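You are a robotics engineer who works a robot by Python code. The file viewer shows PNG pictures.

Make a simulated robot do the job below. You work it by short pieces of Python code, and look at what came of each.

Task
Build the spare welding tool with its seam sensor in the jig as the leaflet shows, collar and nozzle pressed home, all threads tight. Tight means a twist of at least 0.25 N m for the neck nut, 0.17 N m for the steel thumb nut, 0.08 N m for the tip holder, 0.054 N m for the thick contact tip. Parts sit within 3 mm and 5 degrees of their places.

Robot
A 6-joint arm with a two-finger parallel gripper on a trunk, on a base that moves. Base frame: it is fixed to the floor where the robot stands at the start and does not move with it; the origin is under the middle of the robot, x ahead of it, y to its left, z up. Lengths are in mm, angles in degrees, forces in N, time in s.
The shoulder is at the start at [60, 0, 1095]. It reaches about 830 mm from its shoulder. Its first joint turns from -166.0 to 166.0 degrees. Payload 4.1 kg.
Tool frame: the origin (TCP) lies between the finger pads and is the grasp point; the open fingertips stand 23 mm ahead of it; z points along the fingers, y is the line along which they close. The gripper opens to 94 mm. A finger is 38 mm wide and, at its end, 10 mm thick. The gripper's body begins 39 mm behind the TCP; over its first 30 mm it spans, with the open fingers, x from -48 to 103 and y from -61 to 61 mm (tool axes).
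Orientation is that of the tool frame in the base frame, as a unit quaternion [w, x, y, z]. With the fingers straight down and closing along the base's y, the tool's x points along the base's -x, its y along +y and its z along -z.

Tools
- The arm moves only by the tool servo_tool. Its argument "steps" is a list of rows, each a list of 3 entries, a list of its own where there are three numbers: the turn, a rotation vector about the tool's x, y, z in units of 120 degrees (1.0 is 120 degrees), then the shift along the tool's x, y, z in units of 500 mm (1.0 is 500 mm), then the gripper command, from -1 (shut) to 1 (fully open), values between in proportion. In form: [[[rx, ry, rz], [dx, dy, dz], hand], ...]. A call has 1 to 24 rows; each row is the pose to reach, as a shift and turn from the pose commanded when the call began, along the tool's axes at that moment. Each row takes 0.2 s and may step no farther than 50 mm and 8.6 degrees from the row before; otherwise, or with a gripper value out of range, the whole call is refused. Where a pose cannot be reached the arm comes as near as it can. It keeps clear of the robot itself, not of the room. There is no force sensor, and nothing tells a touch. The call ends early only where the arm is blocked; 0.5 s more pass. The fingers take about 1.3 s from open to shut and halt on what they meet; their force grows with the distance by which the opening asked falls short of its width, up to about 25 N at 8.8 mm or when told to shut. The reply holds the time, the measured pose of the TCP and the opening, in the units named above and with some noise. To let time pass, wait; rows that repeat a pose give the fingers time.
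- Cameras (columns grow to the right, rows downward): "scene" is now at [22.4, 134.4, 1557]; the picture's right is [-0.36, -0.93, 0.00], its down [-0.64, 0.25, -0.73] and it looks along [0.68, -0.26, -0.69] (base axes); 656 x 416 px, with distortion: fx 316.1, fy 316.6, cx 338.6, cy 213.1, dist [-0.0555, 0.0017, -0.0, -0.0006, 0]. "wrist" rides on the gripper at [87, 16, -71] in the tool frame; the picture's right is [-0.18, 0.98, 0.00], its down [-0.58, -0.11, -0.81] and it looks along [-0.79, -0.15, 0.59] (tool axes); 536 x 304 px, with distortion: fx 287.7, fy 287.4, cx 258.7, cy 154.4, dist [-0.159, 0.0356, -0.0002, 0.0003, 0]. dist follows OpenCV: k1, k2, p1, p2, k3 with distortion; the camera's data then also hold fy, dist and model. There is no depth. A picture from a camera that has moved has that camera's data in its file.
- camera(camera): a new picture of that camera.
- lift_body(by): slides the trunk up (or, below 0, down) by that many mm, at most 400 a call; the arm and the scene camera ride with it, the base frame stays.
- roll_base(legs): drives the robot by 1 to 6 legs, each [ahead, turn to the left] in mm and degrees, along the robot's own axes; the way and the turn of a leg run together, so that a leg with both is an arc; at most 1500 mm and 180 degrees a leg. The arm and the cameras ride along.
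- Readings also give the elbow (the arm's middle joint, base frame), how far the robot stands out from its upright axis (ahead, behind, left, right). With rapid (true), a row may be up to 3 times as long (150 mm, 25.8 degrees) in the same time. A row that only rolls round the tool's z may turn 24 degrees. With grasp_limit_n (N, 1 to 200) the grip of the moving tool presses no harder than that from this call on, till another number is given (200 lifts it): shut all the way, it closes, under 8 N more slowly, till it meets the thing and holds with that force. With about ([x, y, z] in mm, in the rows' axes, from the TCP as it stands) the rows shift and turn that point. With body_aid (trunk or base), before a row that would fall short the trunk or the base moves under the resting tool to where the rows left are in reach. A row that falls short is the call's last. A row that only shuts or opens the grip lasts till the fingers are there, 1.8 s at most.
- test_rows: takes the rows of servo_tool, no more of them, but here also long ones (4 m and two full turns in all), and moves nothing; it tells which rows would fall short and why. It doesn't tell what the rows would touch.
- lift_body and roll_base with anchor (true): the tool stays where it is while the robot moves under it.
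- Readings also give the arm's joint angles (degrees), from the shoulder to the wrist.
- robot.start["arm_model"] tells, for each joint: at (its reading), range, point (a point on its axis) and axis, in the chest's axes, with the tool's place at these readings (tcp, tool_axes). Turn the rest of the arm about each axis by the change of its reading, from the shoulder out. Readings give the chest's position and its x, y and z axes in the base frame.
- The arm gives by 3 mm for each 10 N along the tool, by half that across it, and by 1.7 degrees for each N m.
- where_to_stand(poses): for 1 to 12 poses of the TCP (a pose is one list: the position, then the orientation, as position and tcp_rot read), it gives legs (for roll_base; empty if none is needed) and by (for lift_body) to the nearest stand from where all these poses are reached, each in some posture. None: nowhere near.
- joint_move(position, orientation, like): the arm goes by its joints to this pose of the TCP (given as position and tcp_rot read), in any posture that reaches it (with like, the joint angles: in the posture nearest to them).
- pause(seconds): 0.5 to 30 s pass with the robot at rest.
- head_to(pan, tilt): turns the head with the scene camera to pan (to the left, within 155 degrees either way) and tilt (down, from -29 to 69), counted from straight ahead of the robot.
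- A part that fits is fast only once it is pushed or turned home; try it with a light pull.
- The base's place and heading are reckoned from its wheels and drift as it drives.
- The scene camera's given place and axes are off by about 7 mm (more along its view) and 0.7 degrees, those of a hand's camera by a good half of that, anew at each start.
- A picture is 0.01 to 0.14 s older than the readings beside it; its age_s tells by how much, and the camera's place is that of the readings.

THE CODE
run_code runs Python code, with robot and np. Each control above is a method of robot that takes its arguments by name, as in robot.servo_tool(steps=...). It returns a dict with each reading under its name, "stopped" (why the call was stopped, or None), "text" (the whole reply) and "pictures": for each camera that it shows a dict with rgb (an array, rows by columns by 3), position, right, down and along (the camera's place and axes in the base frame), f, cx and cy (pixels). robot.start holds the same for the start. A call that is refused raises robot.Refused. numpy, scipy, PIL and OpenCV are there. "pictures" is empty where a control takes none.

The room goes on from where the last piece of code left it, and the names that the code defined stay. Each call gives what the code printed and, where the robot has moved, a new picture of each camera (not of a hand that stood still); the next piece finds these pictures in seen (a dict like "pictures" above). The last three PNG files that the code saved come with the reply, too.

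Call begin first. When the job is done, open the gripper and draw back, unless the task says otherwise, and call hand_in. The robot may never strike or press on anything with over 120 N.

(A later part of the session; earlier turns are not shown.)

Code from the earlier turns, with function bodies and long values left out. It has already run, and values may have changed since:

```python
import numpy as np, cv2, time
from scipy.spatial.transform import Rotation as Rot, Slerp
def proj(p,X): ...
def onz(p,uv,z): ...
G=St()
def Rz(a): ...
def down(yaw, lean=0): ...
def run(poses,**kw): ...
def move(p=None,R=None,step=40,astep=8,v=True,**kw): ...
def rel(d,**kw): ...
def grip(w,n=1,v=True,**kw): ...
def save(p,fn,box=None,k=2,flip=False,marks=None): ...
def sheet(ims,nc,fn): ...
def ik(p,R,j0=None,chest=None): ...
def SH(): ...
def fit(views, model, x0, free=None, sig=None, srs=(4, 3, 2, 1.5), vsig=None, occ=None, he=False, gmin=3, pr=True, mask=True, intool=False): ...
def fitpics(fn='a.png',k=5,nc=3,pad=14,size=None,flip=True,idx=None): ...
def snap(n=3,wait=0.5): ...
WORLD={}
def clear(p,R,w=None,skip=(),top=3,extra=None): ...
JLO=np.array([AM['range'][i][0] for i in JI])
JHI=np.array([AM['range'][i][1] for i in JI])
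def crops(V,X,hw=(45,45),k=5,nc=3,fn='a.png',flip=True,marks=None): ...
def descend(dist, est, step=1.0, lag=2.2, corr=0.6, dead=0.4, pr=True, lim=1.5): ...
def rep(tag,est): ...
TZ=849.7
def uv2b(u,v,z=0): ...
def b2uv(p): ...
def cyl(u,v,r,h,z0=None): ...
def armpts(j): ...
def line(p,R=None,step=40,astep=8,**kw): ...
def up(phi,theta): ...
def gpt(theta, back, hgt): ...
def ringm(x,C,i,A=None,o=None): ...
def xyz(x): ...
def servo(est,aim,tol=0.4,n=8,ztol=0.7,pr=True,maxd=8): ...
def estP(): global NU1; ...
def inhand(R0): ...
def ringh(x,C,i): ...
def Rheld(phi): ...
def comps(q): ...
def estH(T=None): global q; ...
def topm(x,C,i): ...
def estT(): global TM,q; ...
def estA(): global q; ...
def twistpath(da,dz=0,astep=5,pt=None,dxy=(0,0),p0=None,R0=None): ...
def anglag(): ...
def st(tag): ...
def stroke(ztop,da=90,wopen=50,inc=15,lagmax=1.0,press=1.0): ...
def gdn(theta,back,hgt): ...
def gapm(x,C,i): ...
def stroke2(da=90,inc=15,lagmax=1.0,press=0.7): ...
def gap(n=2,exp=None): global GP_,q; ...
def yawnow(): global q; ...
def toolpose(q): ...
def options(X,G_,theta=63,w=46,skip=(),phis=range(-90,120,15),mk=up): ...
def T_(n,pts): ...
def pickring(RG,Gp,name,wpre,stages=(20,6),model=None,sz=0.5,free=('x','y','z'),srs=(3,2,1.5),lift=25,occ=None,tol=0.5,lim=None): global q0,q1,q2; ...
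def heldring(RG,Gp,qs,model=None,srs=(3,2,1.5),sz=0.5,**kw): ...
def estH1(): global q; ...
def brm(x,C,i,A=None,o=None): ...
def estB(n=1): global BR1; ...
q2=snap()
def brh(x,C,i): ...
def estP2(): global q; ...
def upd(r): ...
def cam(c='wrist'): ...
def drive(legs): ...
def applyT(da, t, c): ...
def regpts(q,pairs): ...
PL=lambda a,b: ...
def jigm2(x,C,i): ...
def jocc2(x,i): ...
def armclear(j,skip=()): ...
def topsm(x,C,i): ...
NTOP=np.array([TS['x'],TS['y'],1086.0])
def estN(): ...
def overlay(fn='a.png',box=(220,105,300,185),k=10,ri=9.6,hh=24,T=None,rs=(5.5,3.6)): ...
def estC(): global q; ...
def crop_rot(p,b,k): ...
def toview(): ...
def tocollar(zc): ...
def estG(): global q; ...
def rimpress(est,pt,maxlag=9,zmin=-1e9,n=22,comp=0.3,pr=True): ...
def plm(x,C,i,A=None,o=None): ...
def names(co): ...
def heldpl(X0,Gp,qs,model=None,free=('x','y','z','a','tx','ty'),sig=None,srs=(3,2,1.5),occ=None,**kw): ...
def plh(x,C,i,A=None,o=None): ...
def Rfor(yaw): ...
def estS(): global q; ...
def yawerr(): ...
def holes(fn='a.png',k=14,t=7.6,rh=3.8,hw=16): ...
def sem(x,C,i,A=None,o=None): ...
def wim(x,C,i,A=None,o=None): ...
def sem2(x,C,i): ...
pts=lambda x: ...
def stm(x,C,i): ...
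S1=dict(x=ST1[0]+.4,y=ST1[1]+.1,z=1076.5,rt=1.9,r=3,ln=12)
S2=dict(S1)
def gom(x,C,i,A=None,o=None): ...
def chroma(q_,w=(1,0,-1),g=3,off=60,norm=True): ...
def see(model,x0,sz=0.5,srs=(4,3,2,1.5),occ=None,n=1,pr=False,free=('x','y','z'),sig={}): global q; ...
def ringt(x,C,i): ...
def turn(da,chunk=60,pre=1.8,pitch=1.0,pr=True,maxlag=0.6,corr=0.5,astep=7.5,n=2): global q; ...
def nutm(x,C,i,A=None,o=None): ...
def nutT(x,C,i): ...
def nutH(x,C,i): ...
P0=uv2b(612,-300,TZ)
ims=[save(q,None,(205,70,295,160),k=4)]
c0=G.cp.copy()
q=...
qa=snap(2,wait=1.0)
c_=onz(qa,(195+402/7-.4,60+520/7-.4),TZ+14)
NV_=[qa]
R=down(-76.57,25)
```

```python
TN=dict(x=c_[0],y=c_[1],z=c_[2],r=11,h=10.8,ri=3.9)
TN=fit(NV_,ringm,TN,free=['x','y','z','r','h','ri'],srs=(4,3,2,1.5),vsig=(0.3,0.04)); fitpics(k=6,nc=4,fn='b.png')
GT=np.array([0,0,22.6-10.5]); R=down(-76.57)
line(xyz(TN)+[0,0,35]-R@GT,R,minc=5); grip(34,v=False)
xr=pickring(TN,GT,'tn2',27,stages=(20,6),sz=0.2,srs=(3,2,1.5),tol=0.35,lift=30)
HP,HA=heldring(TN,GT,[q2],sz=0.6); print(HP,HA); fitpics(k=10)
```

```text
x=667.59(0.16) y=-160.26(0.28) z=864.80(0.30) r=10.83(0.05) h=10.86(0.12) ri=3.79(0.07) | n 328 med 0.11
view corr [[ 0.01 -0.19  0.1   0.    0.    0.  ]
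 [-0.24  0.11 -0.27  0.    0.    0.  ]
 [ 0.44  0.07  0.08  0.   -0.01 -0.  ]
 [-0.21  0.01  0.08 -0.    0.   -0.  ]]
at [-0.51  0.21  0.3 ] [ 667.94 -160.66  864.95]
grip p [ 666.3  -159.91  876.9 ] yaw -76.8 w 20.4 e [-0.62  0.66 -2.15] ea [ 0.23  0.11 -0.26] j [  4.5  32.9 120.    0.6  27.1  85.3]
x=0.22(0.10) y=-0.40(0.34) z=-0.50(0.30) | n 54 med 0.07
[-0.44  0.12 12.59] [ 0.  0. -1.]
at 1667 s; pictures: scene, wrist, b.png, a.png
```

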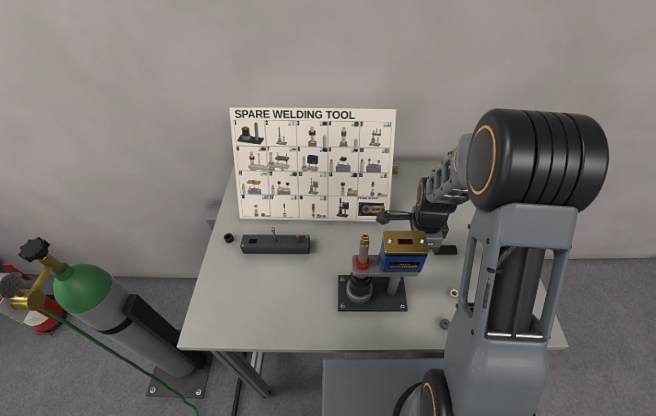

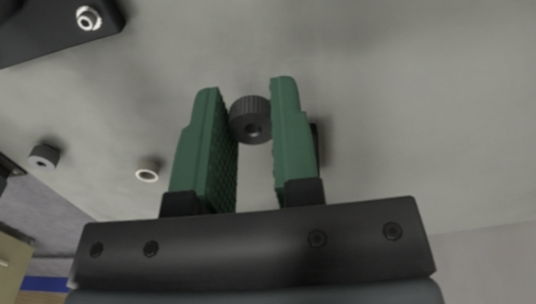

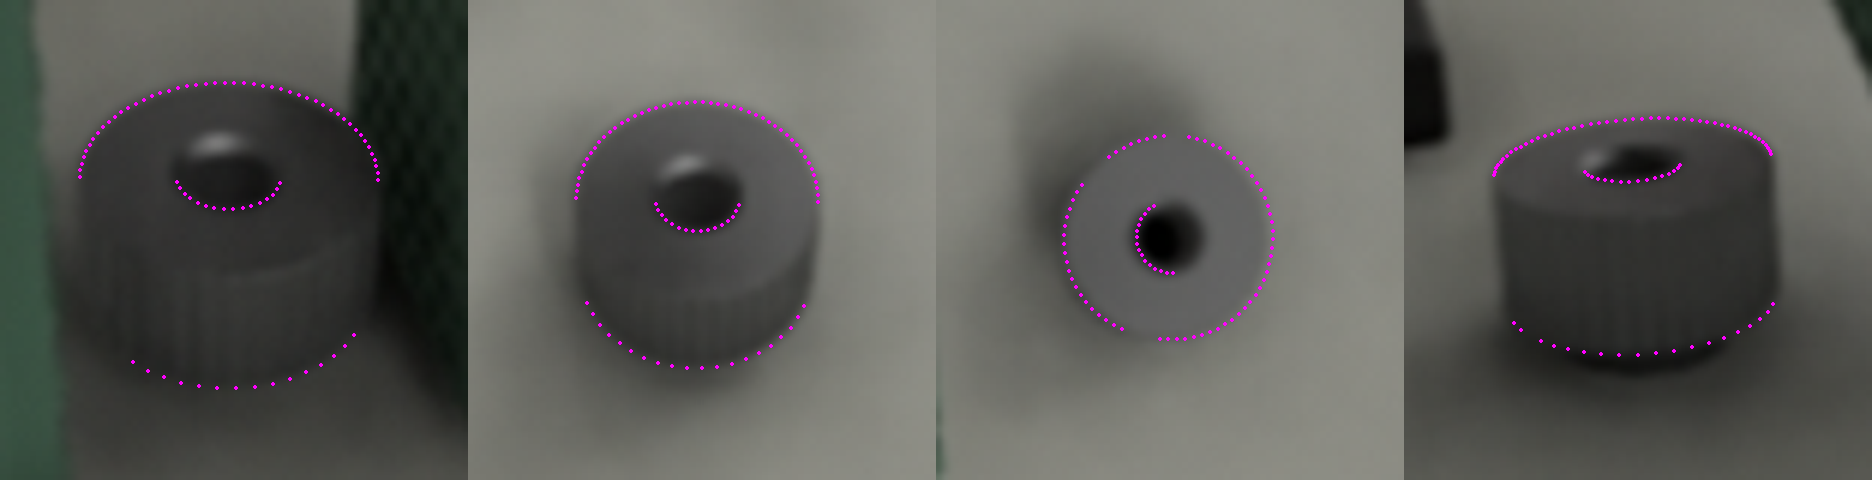

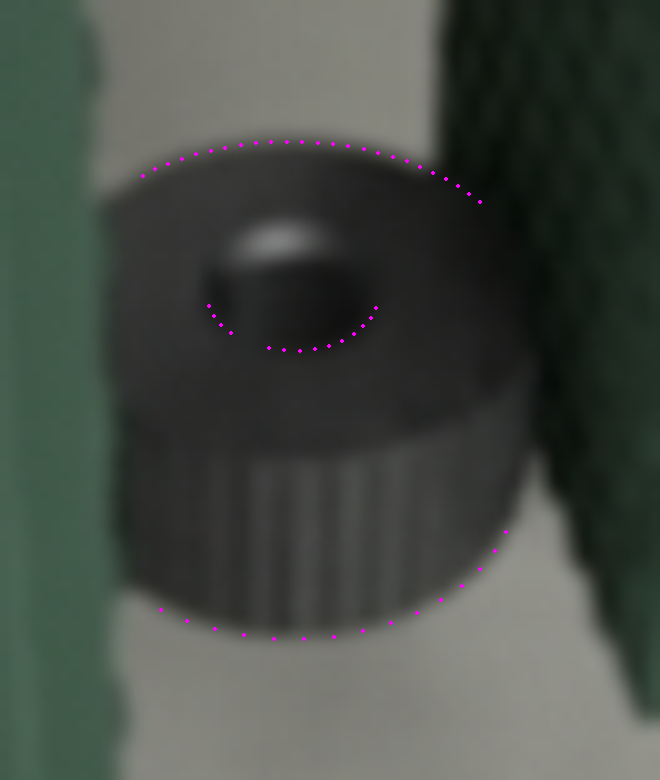

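```python
line(np.r_[G.cp[:2],1140],minc=8)
pT=xyz(S2)+[0,0,55]
line(pT-G.cR@HP,minc=12)
for y_ in (0,80,165): line(pT-down(y_)@HP,down(y_),minc=15)
print(G.j)
line(xyz(S2)+[0,0,35]-G.cR@HP,minc=5,step=10); qa=snap()
HPb,_=heldring(TN,GT,[qa],sz=0.6); print(HPb)
SCT1=xyz(S2)+[-0.27,-0.39,0]; SS=dict(S2,ln=7,x=SCT1[0],y=SCT1[1])
sheet([save(qa,None,(200,30,300,150),k=8,marks=proj(qa,stm(SS,qa['position'],0)[0])),save(qa,None,(200,30,300,150),k=8)],2,'a.png')
```

```text
[  -2.8  -14.     0.   124.8    0.    69.  -148.5]
x=0.23(0.09) y=-0.54(0.36) z=-0.54(0.35) | n 53 med 0.13
[-0.58  0.1  12.64]
at 1678 s; pictures: scene, wrist, a.png
```

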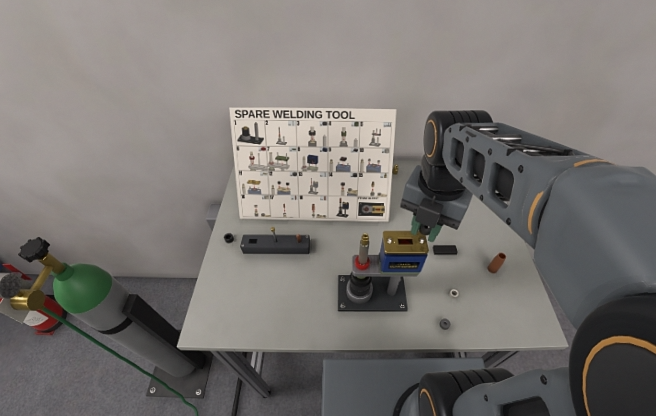

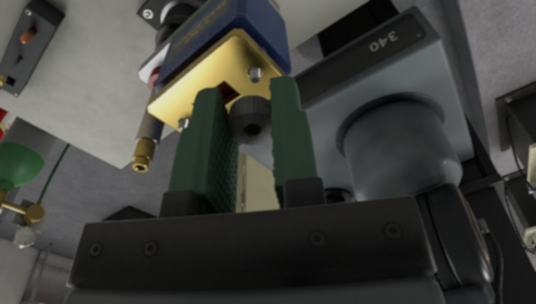

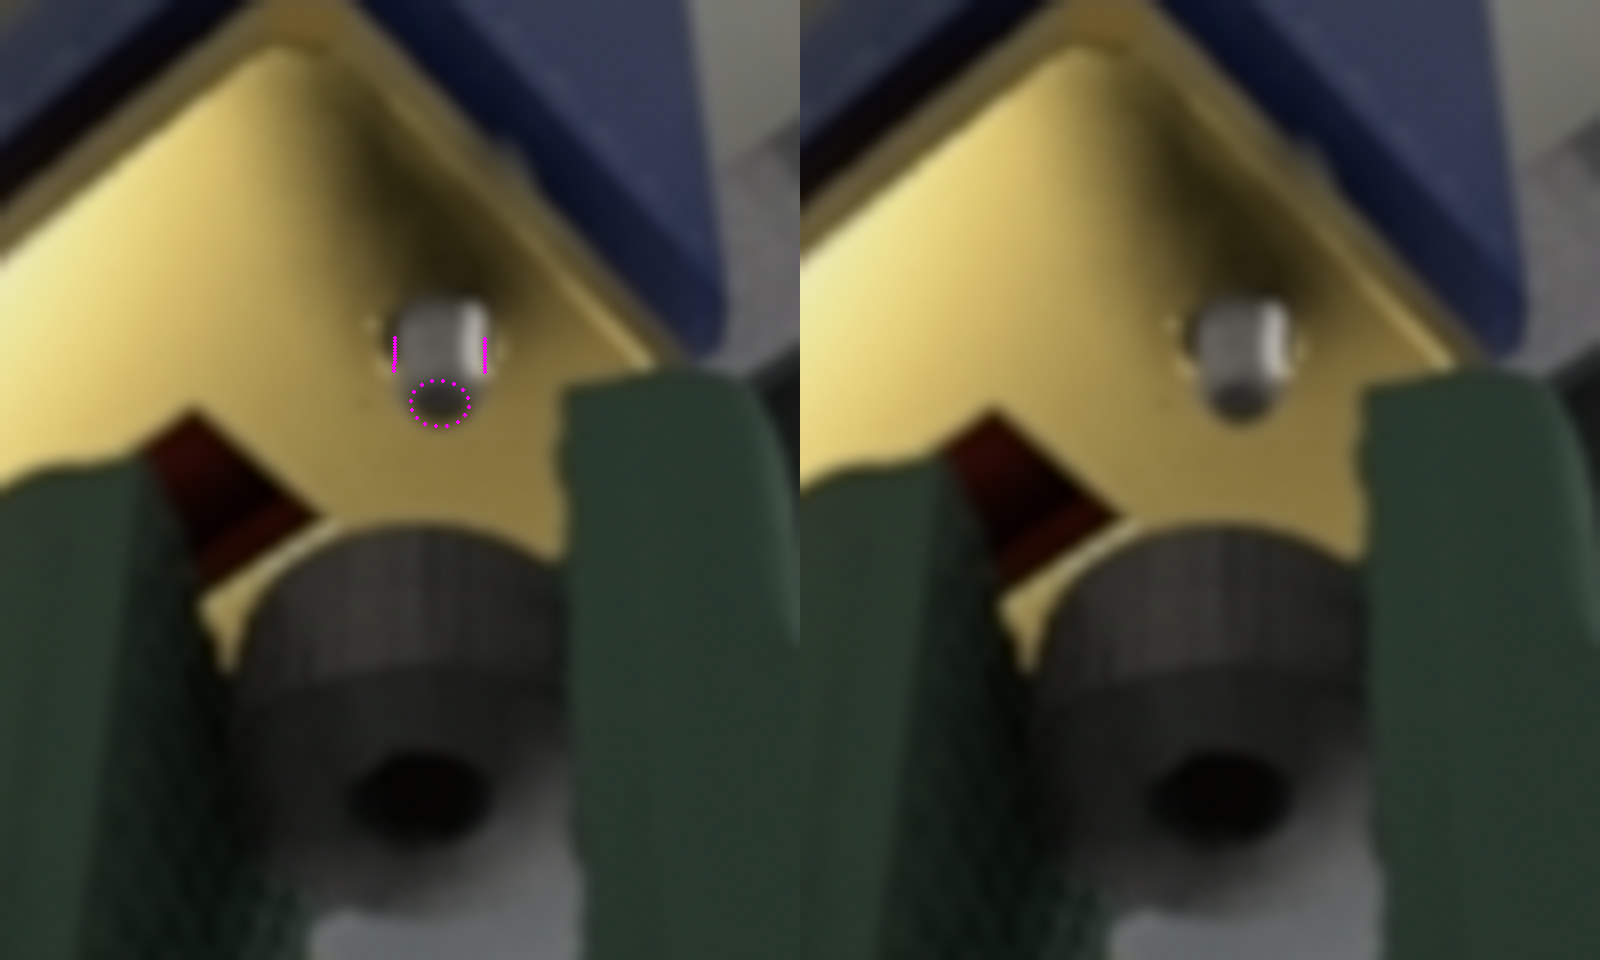

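```python
HP=(HP+HPb)/2
e=estS(); rel([-e[0],-e[1],22-e[2]],step=6,v=False); servo(estS,[0,0,17.2],tol=0.4,maxd=8,pr=False,n=5)
ok=descend(11,estS,step=1.0,lag=1.9); print(anglag())
if estS()[2]<14: e=turn(-300,pre=1.5)
sheet([save(q,None,(200,50,310,160),k=8)],1,'a.png')
```

```text
e [ 0.12  0.18 16.13] lag 0.00 cmd [ 0.  0. -1.] w 20.4
  e [-0.18  0.22 14.8 ] lag -0.33 cmd [ 0.  0. -2.] w 20.4
  e [-1.32  0.95 15.39] lag 1.26 cmd [ 0.  0. -3.] w 20.4
  e [-0.26 -0.13 13.58] lag 0.44 cmd [ 0.79 -0.57 -4.  ] w 20.4
  e [ 0.59  0.7  13.17] lag 1.04 cmd [ 0.79 -0.57 -5.  ] w 20.4
  e [ 0.67 -0.77 11.72] lag 0.59 cmd [ 0.43 -0.99 -6.  ] w 20.4
  e [ 0.16 -0.54 11.68] lag 1.55 cmd [ 0.03 -0.53 -7.  ] w 20.4
  e [ 0.28 -0.42 10.83] lag 1.70 cmd [ 0.03 -0.21 -8.  ] w 20.4
  e [ 0.46 -0.41 11.16] lag 3.03 cmd [ 0.03  0.04 -9.  ] w 20.4
  lagging: stop
[ 0.08 -0.22 -0.28]
  yaw 105 j7 -89 [-0.02  0.11 10.42] cmd [-0.83 -0.58  9.5 ] alag [-0.09 -0.19  0.15] w 20.4
  yaw 45 j7 -28 [-0.37 -0.38 10.26] cmd [-0.83 -0.58  8.76] alag [ 0.02 -0.3  -0.17] w 20.4
  yaw -15 j7 32 [ 0.51 -0.83 10.12] cmd [-0.83 -0.58  8.59] alag [-0.07 -0.12 -0.21] w 20.4
  yaw -75 j7 92 [ 0.83 -0.19 10.48] cmd [-1.09 -0.17  8.46] alag [-0.07 -0.01 -0.18] w 20.4
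  yaw -135 j7 152 [ 0.37 -0.91  9.99] cmd [-1.5  -0.17  8.81] alag [-0.11 -0.12 -0.13] w 20.4
at 1705 s; pictures: scene, wrist, a.png
```

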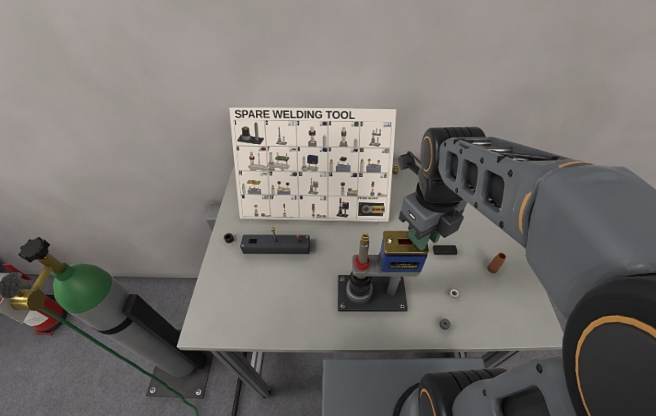

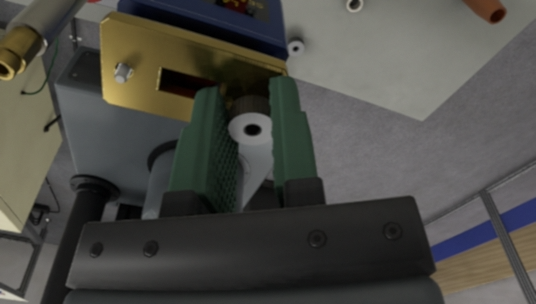

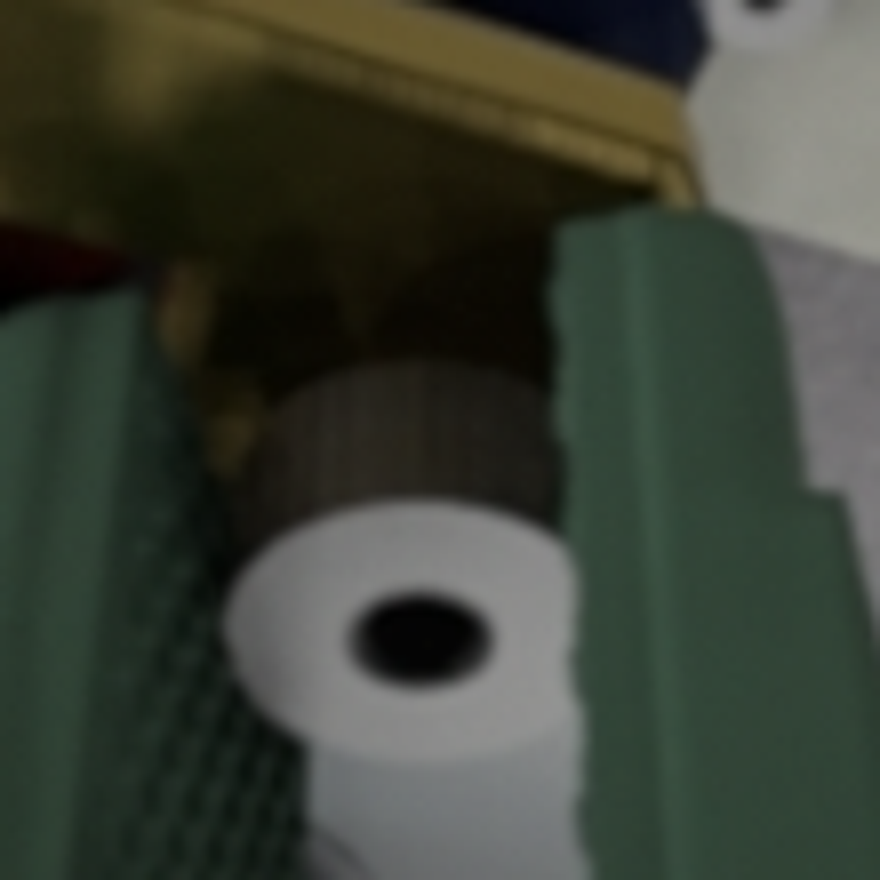

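```python
def rewind(da,wopen,wpre=None,lim=None,ztop=None):
    global q
    e=estS(); z=e[2] if ztop is None else ztop
    cz=G.cp+G.cR@HP-SCT1; rel([0,0,z-cz[2]],v=False); grip(wopen,v=False)
    HP[:2]=[0,0.1]; e=estS(); rel([-e[0]*(abs(e[0])>.7),-e[1]*(abs(e[1])>.7),0],v=False)
    run(twistpath(da,0,astep=20,pt=np.zeros(3)))
    e=servo(estS,[0,0,z],tol=0.5,ztol=0.8,pr=False,n=4)
    grip(0,v=False,**({} if lim is None else dict(grasp_limit_n=lim))); e=estS(); print('regripped',e,'w',G.w,'j7',G.j[-1]); return e
def nutz(X0=None,model=None):
    X0=X0 or TN; c_=q['P']+q['Rt']@HP
    x=fit([q],model or ringm,dict(X0,x=SCT1[0],y=SCT1[1],z=c_[2]),free=['x','y','z'],sig=dict(x=.3,y=.3),srs=(3,2,1.5),pr=False); return xyz(x)-SCT1
ims=[]
for k in range(2):
    rewind(300,30); print('nut',nutz()); ims.append(save(q,None,(200,50,310,160),k=4))
    rel([0,0,-1.2],v=False); e=turn(-300,pre=1.3); print('nut',nutz()); ims.append(save(q,None,(200,50,310,160),k=4))
sheet(ims,4,'a.png')
```

```text
regripped [-0.94 -0.84 11.45] w 20.5 j7 -148.7
nut [-0.24 -0.75 10.31]
  yaw 105 j7 -89 [-0.99 -0.13 10.97] cmd [-1.2  -0.71  9.65] alag [ 0.32 -0.11  0.19] w 20.5
  yaw 45 j7 -29 [ 0.53 -0.53 10.41] cmd [-0.71 -0.71  9.5 ] alag [ 0.25 -0.18  0.32] w 20.5
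  yaw -15 j7 32 [ 1.11 -0.34 10.76] cmd [-0.97 -0.45  8.94] alag [-0.05 -0.17 -0.06] w 20.5
  yaw -75 j7 92 [ 0.41 -0.62 10.89] cmd [-1.5  -0.45  9.29] alag [-0.19 -0.43 -0.01] w 20.2
  yaw -135 j7 152 [-0.35 -0.12 10.24] cmd [-1.5  -0.14  9.42] alag [-0.1  -0.05 -0.21] w 20.2
nut [0.17 0.43 9.66]
regripped [ 0.07  0.11 11.02] w 20.7 j7 -148.6
nut [ 0.04  0.06 10.17]
  yaw 105 j7 -88 [ 0.41  0.21 10.57] cmd [-0.71 -0.45  9.67] alag [ 0.17 -0.04 -0.37] w 20.7
  yaw 45 j7 -28 [-0.03 -0.25 10.26] cmd [-0.71 -0.45  9.1 ] alag [ 0.05 -0.27 -0.11] w 20.7
  yaw -15 j7 32 [ 0.63 -0.46 10.38] cmd [-0.71 -0.45  8.8 ] alag [ 0.04 -0.26 -0.31] w 20.7
  yaw -75 j7 92 [ 0.14 -0.23  9.69] cmd [-1.03 -0.45  8.91] alag [-0.11 -0.21 -0.28] w 20.7
  yaw -135 j7 151 [ 0.16 -0.33  9.54] cmd [-1.03 -0.45  8.23] alag [ 0.12 -0.17 -0.16] w 20.7
nut [ 0.36 -0.19  9.21]
at 1754 s; pictures: scene, wrist, a.png
```

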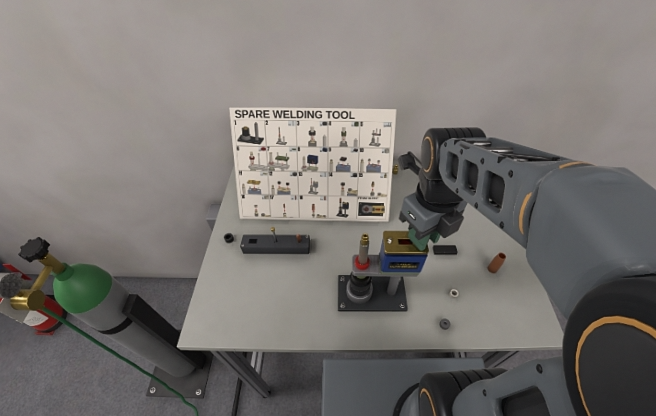

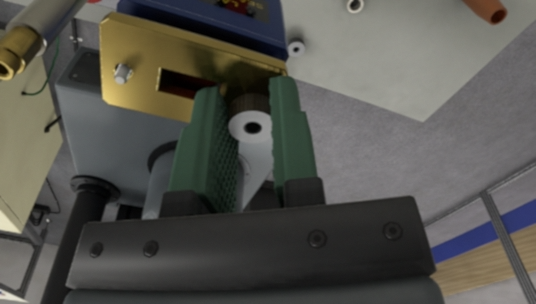

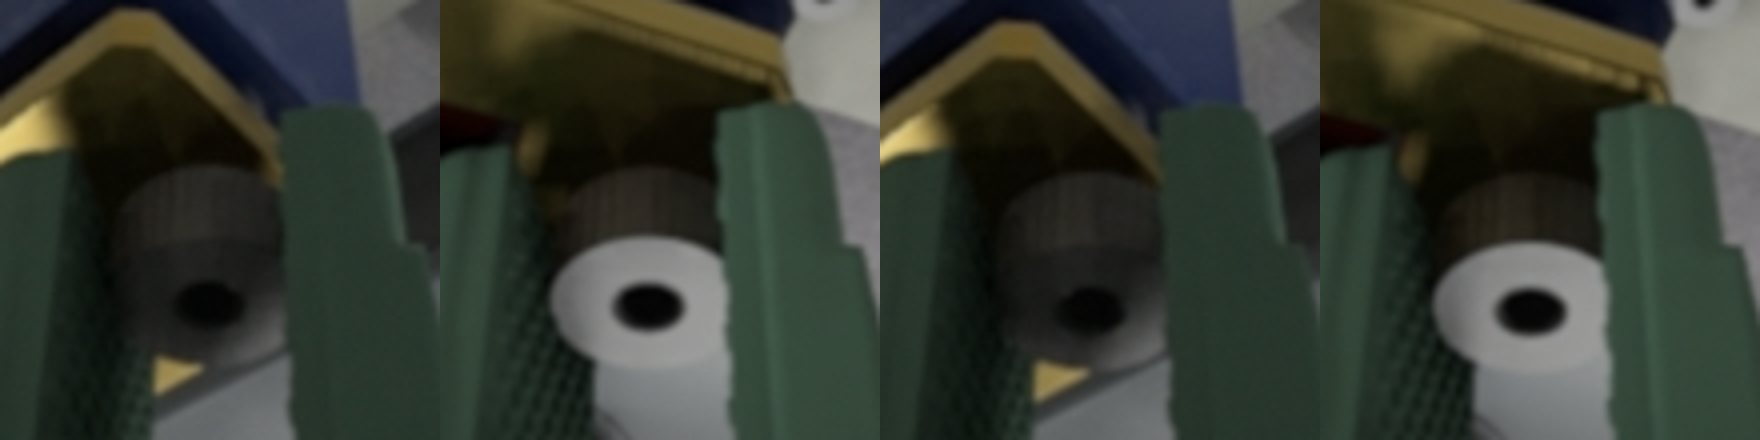

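```python
ims=[]
for k in range(2):
    rewind(300,30,ztop=nutz()[2]); print('nut',nutz()); ims.append(save(q,None,(200,50,310,160),k=4))
    rel([0,0,-1.2],v=False); e=turn(-300,pre=1.3); print('nut',nutz()); ims.append(save(q,None,(200,50,310,160),k=4))
sheet(ims,4,'a.png')
```

```text
regripped [0.11 0.33 9.93] w 20.5 j7 -148.6
nut [0.14 0.15 9.31]
  yaw 105 j7 -89 [0.   0.2  9.36] cmd [-0.16  0.15  8.77] alag [ 0.03 -0.05 -0.05] w 20.5
  yaw 45 j7 -28 [0.85 0.83 9.71] cmd [-0.16  0.15  7.89] alag [-0.04 -0.13 -0.29] w 20.5
  yaw -15 j7 32 [0.89 0.09 9.33] cmd [-0.58 -0.26  8.24] alag [ 0.05 -0.04 -0.21] w 20.5
  yaw -75 j7 92 [ 0.3  -0.34  8.96] cmd [-1.03 -0.26  7.86] alag [ 0.18 -0.26 -0.28] w 20.5
  yaw -135 j7 152 [-0.3  -0.27  8.75] cmd [-1.03 -0.26  7.5 ] alag [ 0.05 -0.16 -0.15] w 20.5
nut [ 0.09 -0.08  8.77]
regripped [ 0.23 -0.07  8.09] w 20.6 j7 -148.6
nut [ 0.   -0.09  7.76]
  yaw 105 j7 -88 [-0.58 -0.01  8.33] cmd [-1.2   0.32  6.64] alag [-0.   -0.15 -0.15] w 20.6
  yaw 45 j7 -28 [-0.86  0.54  7.77] cmd [-0.91  0.32  6.86] alag [-0.1  -0.16 -0.16] w 20.6
  yaw -15 j7 31 [-0.22  0.12  7.94] cmd [-0.48  0.04  6.3 ] alag [ 0.16 -0.19 -0.1 ] w 20.6
  yaw -75 j7 91 [1.2  0.01 7.63] cmd [-0.48  0.04  6.47] alag [-0.1   0.14  0.2 ] w 20.6
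  yaw -135 j7 152 [0.37 0.46 7.23] cmd [-1.07  0.04  6.16] alag [-0.22 -0.23 -0.11] w 20.6
nut [0.08 0.16 7.1 ]
at 1807 s; pictures: scene, wrist, a.png
```

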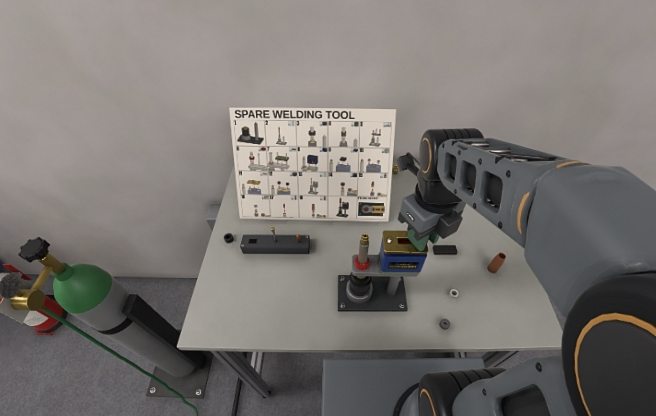

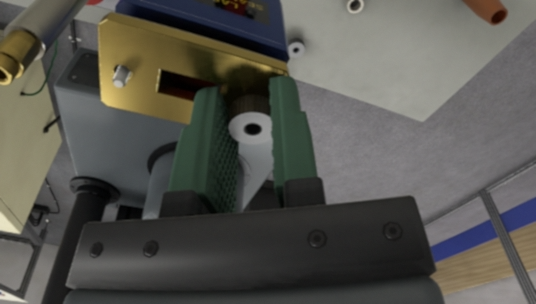

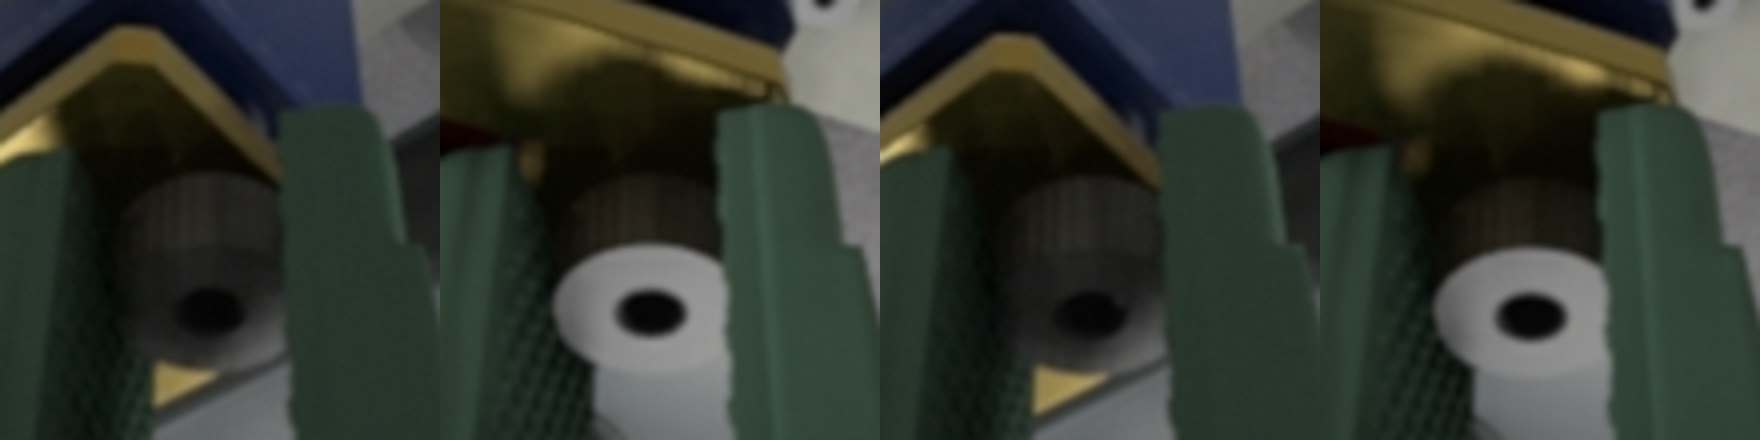

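```python
rewind(300,30,ztop=7.6); print('nut',nutz())
rel([0,0,-0.8],v=False); e=turn(-300,chunk=25,pre=0.6,pitch=0); print('nut',nutz())
sheet([save(q,None,(200,50,310,160),k=7)],1,'a.png')
```

```text
regripped [-0.56  0.18  7.25] w 20.3 j7 -148.8
nut [-0.1  -0.05  7.31]
  yaw 140 j7 -124 [-0.35 -0.28  7.17] cmd [-1.17  0.02  6.63] alag [ 0.24 -0.01  0.23] w 20.3
  yaw 115 j7 -99 [-0.44  0.48  7.07] cmd [-1.17  0.02  6.57] alag [-0.06 -0.16  0.29] w 20.4
  yaw 90 j7 -74 [-0.19  0.59  6.56] cmd [-1.17  0.02  6.47] alag [ 0.35 -0.14  0.07] w 20.6
  yaw 65 j7 -49 [-0.34  0.37  5.9 ] cmd [-1.17 -0.28  5.96] alag [ 0.16  0.09 -0.18] w 21.1
  yaw 40 j7 -24 [-0.23  0.81  5.41] cmd [-1.17 -0.28  5.3 ] alag [ 0.15 -0.13  0.19] w 20.9
  yaw 15 j7 2 [-0.41  0.12  4.97] cmd [-1.17 -0.68  4.81] alag [-0.06 -0.17 -0.11] w 20.4
  yaw -10 j7 26 [-0.53  0.24  3.99] cmd [-1.17 -0.68  4.37] alag [ 0.01 -0.14  0.08] w 20.5
  yaw -35 j7 52 [-0.08  0.23  3.65] cmd [-0.9  -0.68  3.39] alag [-0.17 -0.18  0.13] w 20.9
  yaw -60 j7 76 [-0.13 -0.68  2.76] cmd [-0.9  -0.68  3.05] alag [ 0.09 -0.23 -0.05] w 20.9
  yaw -85 j7 101 [-0.22 -0.64  2.85] cmd [-0.9  -0.34  2.16] alag [ 0.21  0.07 -0.08] w 20.6
  yaw -110 j7 126 [-0.04  0.01  2.5 ] cmd [-0.9  -0.02  2.25] alag [0.08 0.08 0.09] w 20.5
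  yaw -135 j7 151 [-0.59 -0.57  1.96] cmd [-0.9  -0.02  1.9 ] alag [ 0.34  0.11 -0.35] w 20.5
nut [-0.    0.1  -0.01]
at 1836 s; pictures: scene, wrist, a.png
```

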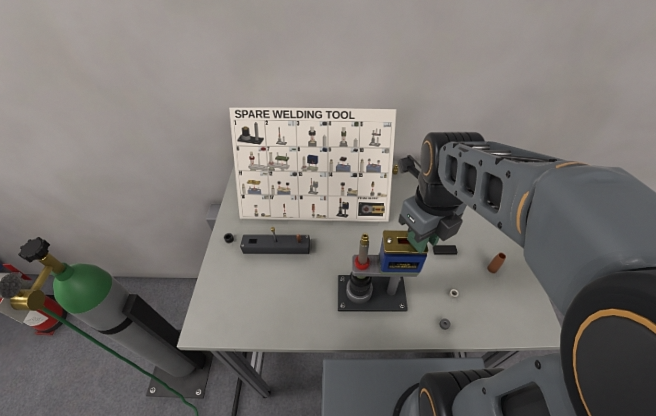

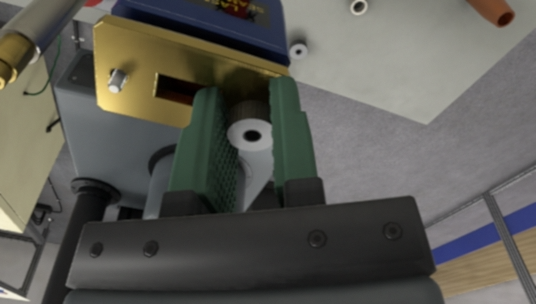

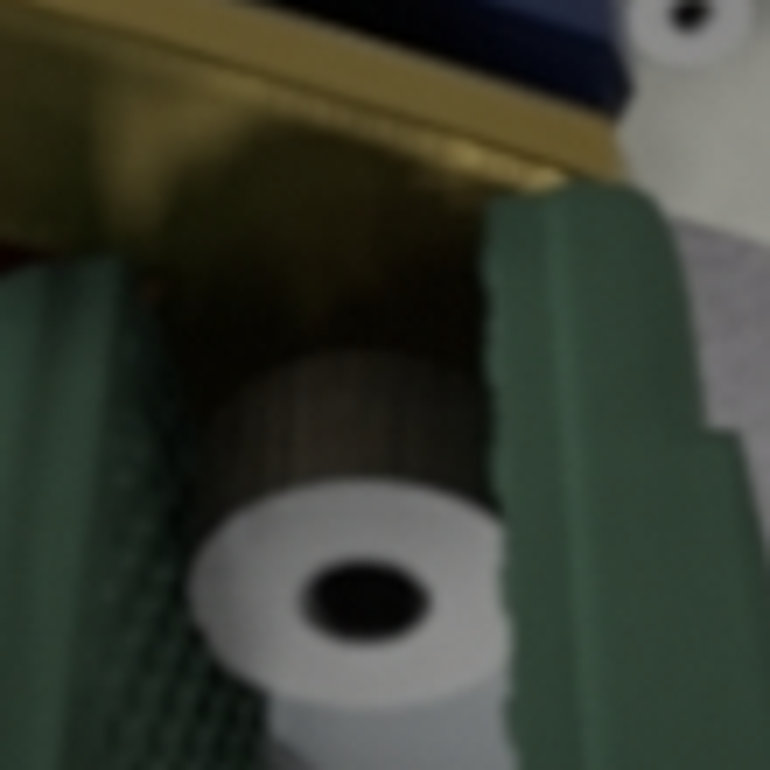

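```python
grip(30,v=False); rel([0,0,5.5],step=2,v=False)
run(twistpath(90,0,astep=15,pt=np.zeros(3))); servo(estS,[0,0,7.4],tol=0.5,pr=False,n=4); print('nut',nutz(),G.j)
def yawlag(): return Rot.from_matrix(G.R@G.cR.T).as_rotvec(degrees=True)[2]
def lagseq(n,da):
    global q
    o=[]
    for k in range(n):
        run(twistpath(da,0,astep=8,pt=np.zeros(3))); l0=yawlag(); q=snap(1,wait=0); o.append((l0,anglag()[2],G.w))
    return np.array(o)
A_=lagseq(12,-1.3); print(A_.T, A_.mean(0))
servo(estS,[0,0,7.4],tol=0.5,pr=False,n=4); grip(0,v=False)
B_=lagseq(24,-1.3); print(B_.T, B_.mean(0)); print(estS())
```

```text
nut [-0.16  0.15  6.62] [ -2.8 -10.9   0.  130.6   0.   60.3  61.4]
[[-0.21  0.21 -0.02  0.05 -0.04  0.08 -0.05 -0.13  0.24 -0.05 -0.19  0.03]
 [-0.12  0.27 -0.   -0.01  0.    0.16 -0.03 -0.07  0.19 -0.02 -0.09 -0.05]
 [29.6  29.6  29.6  29.6  29.6  29.6  29.6  29.6  29.6  29.6  29.6  29.6 ]] [-0.01  0.02 29.6 ]
[[ 0.31  0.37  0.49  0.24  0.11  0.26  0.    0.48  0.38  0.28  0.27  0.11  0.01  0.26  0.34  0.42  0.5   0.42  0.67  0.18  0.43  0.35  0.27  0.44]
 [ 0.4   0.42  0.55  0.25  0.12  0.19 -0.03  0.47  0.4   0.22  0.18  0.15  0.08  0.2   0.3   0.37  0.51  0.4   0.57  0.13  0.54  0.35  0.25  0.44]
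 [21.1  20.9  20.9  20.9  20.9  20.9  20.9  20.8  20.8  20.4  20.3  20.3  20.3  20.3  20.7  20.7  20.6  20.6  20.6  20.7  20.6  20.7  20.7  20.7 ]] [ 0.32  0.31 20.68]
[-0.26 -0.5   7.43]
at 1861 s; pictures: scene, wrist
```

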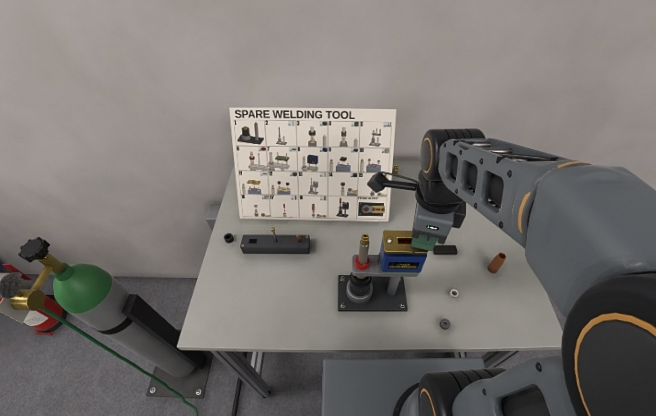

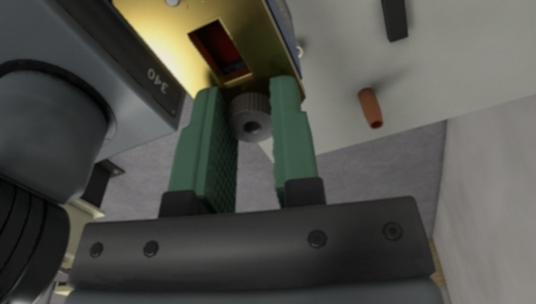

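```python
grip(32,v=False); line(G.cp+[0,0,25],minc=-5,step=8,skip=('gold','st2','tn2')); line(np.r_[G.cp[:2],1150],minc=3)
WORLD['nutb']=('c',SCT1[0],SCT1[1],11,1069,1084); WORLD.pop('tn2',None)
T1_=uv2b(436,-350,TZ+15)
def opt2(X,Gp,R,w,skip=(),j0=None):
    p=X-R@Gp; j0=np.array([-np.degrees(np.arctan2(p[1]-SH()[1],p[0]-SH()[0]))+13,30,120,0,40,0.]) if j0 is None else np.array(j0,float)
    j,e=ik(p,R,j0); return j.round(0),round(float(e),2),bool((j>JLO).all() and (j<JHI).all()),clear(p,R,w,skip=skip+('table',),top=2),armclear(j,skip)
for tt in (0,10,20,35):
    for phi in (175,): print(tt,phi,opt2(T1_,gpt(tt,-3 if tt else -19,10.5),up(phi,tt),34,('tn1',)),opt2(T1_+[0,0,60],gpt(tt,-3 if tt else -19,10.5),up(phi,tt),34,('tn1',))[:3])
```

```text
0 175 (array([ 18.,  18., 153.,   0.,   9.,   0.]), 0.0, False, [(15.2, 'platform'), (29.9, 'bracket')], (37.8, 'sensor/arm')) (array([ 18.,   2., 154.,   0.,  24.,   1.]), 0.0, False)
10 175 (array([ 18.,  19., 150.,   0.,  21.,   0.]), 0.0, False, [(30.2, 'bracket'), (32.2, 'sensor')], (33.8, 'sensor/arm')) (array([ 18.,   5., 150.,   0.,  35.,   0.]), 0.0, False)
20 175 (array([ 18.,  23., 143.,   0.,  34.,   0.]), 0.0, True, [(30.0, 'bracket'), (34.0, 'gplate')], (36.0, 'gold/arm')) (array([ 18.,  10., 144.,   0.,  46.,   0.]), 0.0, True)
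35 175 (array([ 18.,  31., 133.,   0.,  51.,   0.]), 0.0, True, [(29.0, 'bracket'), (31.9, 'gplate')], (46.2, 'nutb/arm')) (array([ 18.,  20., 134.,   0.,  61.,   0.]), 0.0, True)
at 1864 s; pictures: scene, wrist
```

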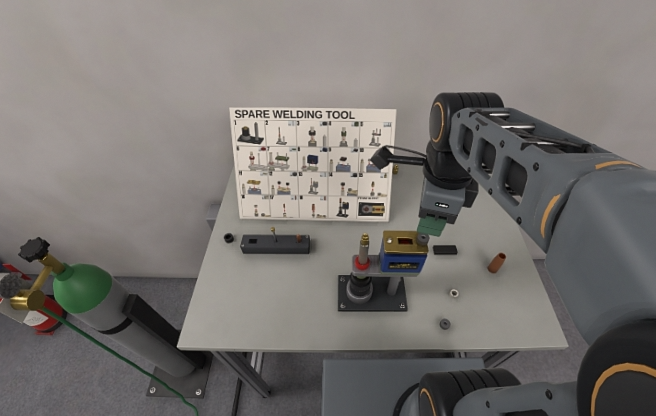

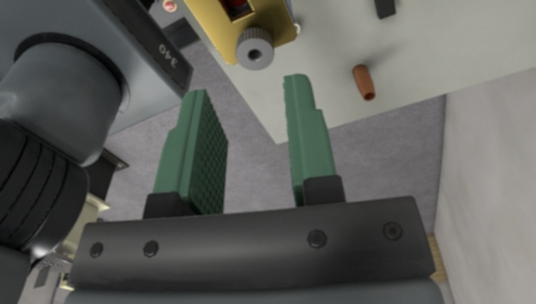

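```python
line(uv2b(560,-390,1130),up(168,5),minc=12); print(G.j)
R=up(168,30); GT30=gpt(30,-4,11.5)
line(uv2b(480,-385,1010),R,minc=12); print(G.j)
line(T1_+[0,0,55]-R@GT30,R,minc=12); q=snap(); print(G.j)
TN1=dict(TN,x=T1_[0],y=T1_[1],z=864.8); TN1=see(ringm,TN1,sz=0.2,srs=(6,4,3,2),pr=True); fitpics(k=10)
```

```text
[ 18.4   1.2   0.  112.5   0.8  71.4   6.8]
[ 23.   13.6   0.  124.9   1.4  71.5   1.6]
[ 20.   18.4   0.  136.9   3.5  54.6   2.7]
x=504.91(0.08) y=-239.35(0.09) z=864.86(0.20) | n 84 med 0.17
at 1869 s; pictures: scene, wrist, a.png
```

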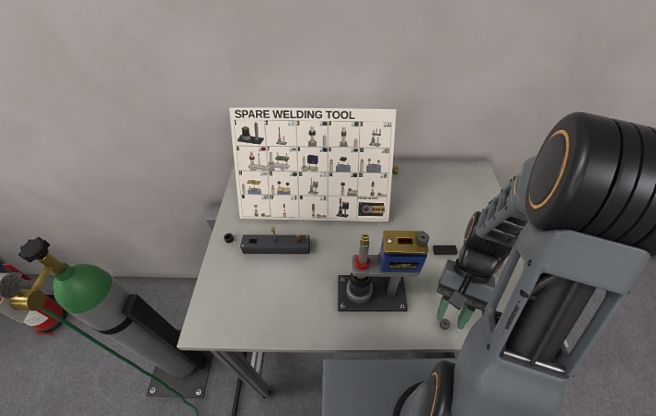

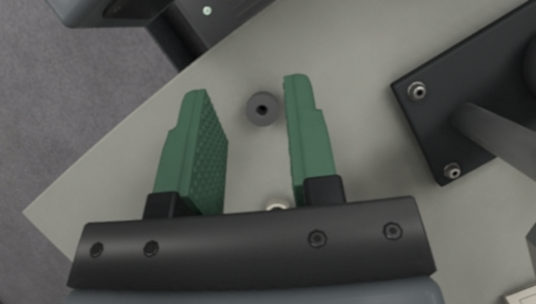

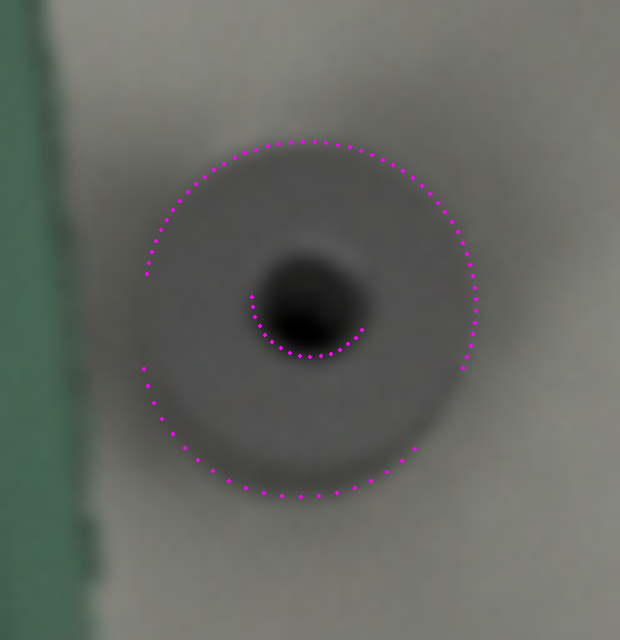

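```python
xr=pickring(TN1,GT30,'tn1',28,stages=(20,6),sz=0.2,srs=(3,2,1.5),tol=0.5,lift=30)
HP=GT30.copy(); SCT1=uv2b(598,-332,864.8)
line(uv2b(480,-370,925)-G.cR@HP,minc=8); line(SCT1+[0,0,50]-G.cR@HP,minc=8); line(SCT1+[0,0,9]-G.cR@HP,minc=2,step=10)
servo(estS,[0,0,3],tol=1.5,maxd=12,pr=False,n=3)
descend(7,estS,step=1,lag=1.3,dead=3); e=estS(); rel([0,0,1],v=False); grip(34)
c_=SCT1+[e[0],e[1],0]; WORLD['tn1']=cyl(*b2uv(c_)[:2],11,15)
line(G.cp+[0,0,40],minc=1,step=10,skip=('tn1',)); TN1=see(ringm,dict(TN,x=c_[0],y=c_[1],z=864.8),sz=0.2,pr=True); fitpics(k=8)
```

```text
at [ 0.2  -0.41 -0.52] [ 505.41 -239.13  864.95]
grip p [ 504.76 -239.45  881.1 ] yaw -11.9 w 20.7 e [ 2.5   0.96 -2.49] ea [ 0.06 -0.17  0.12] j [ 20.3  28.8 135.9   3.8  45.2   1.8]
Traceback (most recent call last):
  File "code198", line 3, in <module>
    line(uv2b(480,-370,925)-G.cR@HP,minc=8); line(SCT1+[0,0,50]-G.cR@HP,minc=8); line(SCT1+[0,0,9]-G.cR@HP,minc=2,step=10)
                                             ~~~~^^^^^^^^^^^^^^^^^^^^^^^^^^^^^^
Unsafe: ((1.7, 'sensor', 9), (78.6, 'gold/arm'), array([ 11.04,  36.75, 103.99,   7.73,  68.64,   9.79]), np.float64(23.1), np.float64(4.4))
at 1883 s; pictures: scene, wrist
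```

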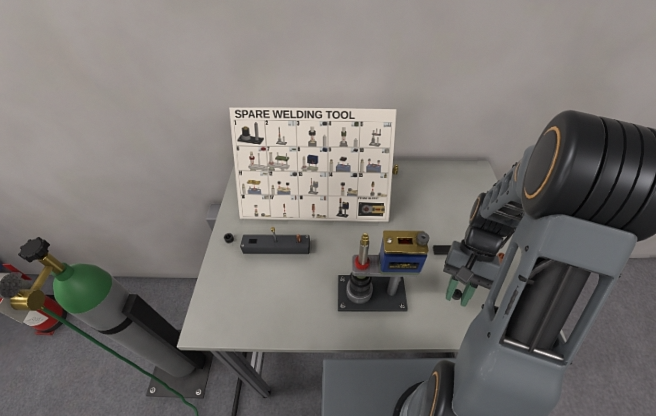

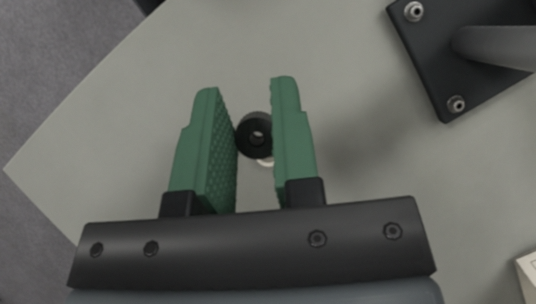

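```python
SCT1=uv2b(690,-335,864.8)
line(uv2b(620,-385,930)-G.cR@HP,minc=12); line(SCT1+[0,0,50]-G.cR@HP,minc=12); line(SCT1+[0,0,9]-G.cR@HP,minc=2,step=10)
servo(estS,[0,0,3],tol=1.5,maxd=12,pr=False,n=3)
descend(7,estS,step=1,lag=1.3,dead=3); e=estS(); rel([0,0,1],v=False); grip(34)
c_=SCT1+[e[0],e[1],0]; WORLD['tn1']=cyl(*b2uv(c_)[:2],11,15)
line(G.cp+[0,0,40],minc=1,step=10,skip=('tn1',)); TN1=see(ringm,dict(TN,x=c_[0],y=c_[1],z=864.8),sz=0.2,pr=True); fitpics(k=8)
```

```text
e [-0.84  0.72  3.14] lag 1.00 cmd [ 0.  0. -1.] w 20.6
  e [-0.76 -0.37  1.55] lag 0.41 cmd [ 0.  0. -2.] w 20.6
  e [-0.76 -0.16  0.14] lag 0.00 cmd [ 0.  0. -3.] w 20.6
  e [-0.31 -0.08  0.31] lag 1.17 cmd [ 0.  0. -4.] w 20.6
  e [-0.99  0.47 -0.15] lag 1.71 cmd [ 0.  0. -5.] w 20.6
  lagging: stop
grip p [ 746.83 -164.95  880.3 ] yaw -11.8 w 33.6 e [ 0.91  0.39 -2.96] ea [-0.04 -0.05  0.15] j [ 9.6 55.9 77.6  8.2 75.6 11.8]
x=748.24(0.07) y=-165.41(0.07) z=864.86(0.19) | n 84 med 0.12
at 1897 s; pictures: scene, wrist, a.png
```

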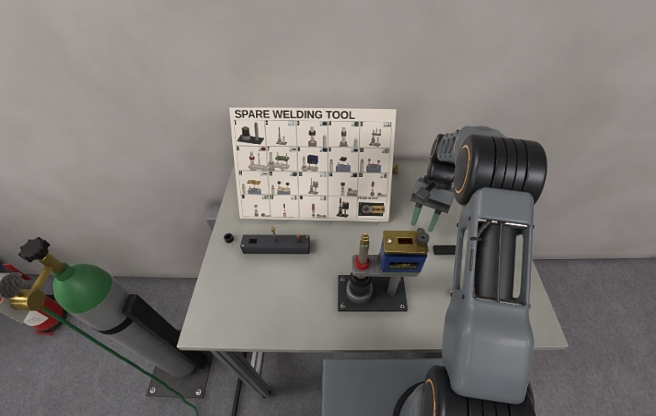

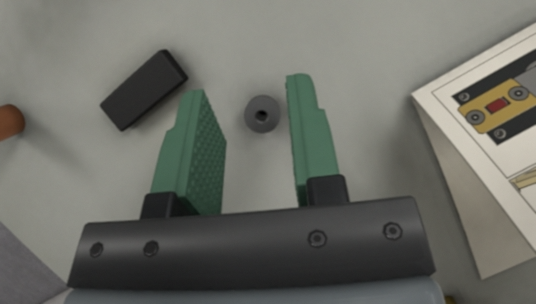

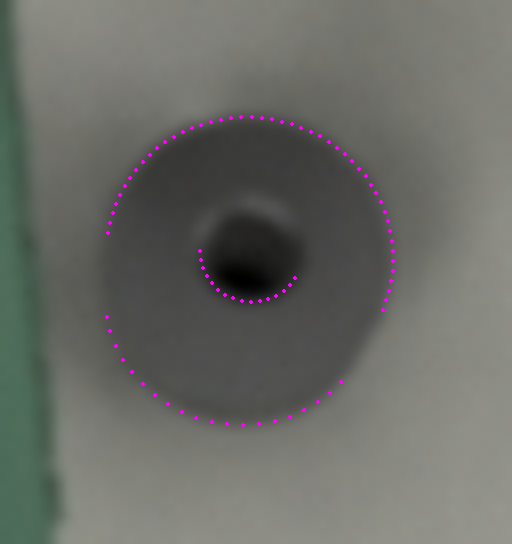

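```python
R=down(-12); line(xyz(TN1)+[0,0,35]-R@GT,R,minc=5)
xr=pickring(TN1,GT,'tn1',27,stages=(20,6),sz=0.2,srs=(3,2,1.5),tol=0.4,lift=30)
HP,HA=heldring(TN,GT,[q2],sz=0.6); print(HP,HA)
print(WORLD['neck'])
WORLD['neck']=('c',NTOP[0],NTOP[1],9,880,1063.7); WORLD['neck7']=('c',NTOP[0],NTOP[1],7,1063,1079); WORLD['neck5']=('c',NTOP[0],NTOP[1],5.5,1079,1086)
for w_ in (21,27):
    print(w_,min((clear(xyz(S1)+[0,0,7.2]-down(y_)@HP,down(y_),w_,('gold','st1','spa','filt'))[0],y_) for y_ in range(177,-130,-6)))
line(np.r_[G.cp[:2]+[-25,0],1150],minc=8)
pT=xyz(S1)+[0,0,60]
line(pT-G.cR@HP,minc=12)
for y_ in (85,177): line(pT-down(y_)@HP,down(y_),minc=15)
print(G.j)
line(xyz(S1)+[0,0,35]-G.cR@HP,minc=5,step=10); qa=snap()
HPb,_=heldring(TN,GT,[qa],sz=0.6); print(HPb)
SCT1=xyz(S1)+[0,0,0]; SS=dict(S1,ln=7,x=SCT1[0],y=SCT1[1])
sheet([save(qa,None,(200,30,300,150),k=8,marks=proj(qa,stm(SS,qa['position'],0)[0])),save(qa,None,(200,30,300,150),k=8)],2,'a.png')
```

```text
at [ 0.27  0.1  -0.09] [ 748.18 -165.15  865.04]
grip p [ 747.83 -164.44  877.4 ] yaw -11.9 w 20.8 e [ 0.58  1.61 -1.15] ea [0.01 0.11 0.09] j [  6.5  42.  101.3  -0.1  36.8  19.1]
x=0.10(0.28) y=0.02(0.17) z=-0.23(0.29) | n 57 med 0.07
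[-0.09  0.04 12.33] [ 0. -0. -1.]
('c', np.float64(537.2494696900221), np.float64(-38.26240412245773), 9.2, 930, 1088)
21 ((10.2, 'neck5'), -129)
27 ((8.2, 'neck5'), -21)
[ -14.3  -12.2    0.   122.5    0.1   69.7 -149. ]
x=0.10(0.31) y=-0.14(0.16) z=-0.16(0.31) | n 54 med 0.10
[-0.12 -0.12 12.26]
at 1924 s; pictures: scene, wrist, a.png
```

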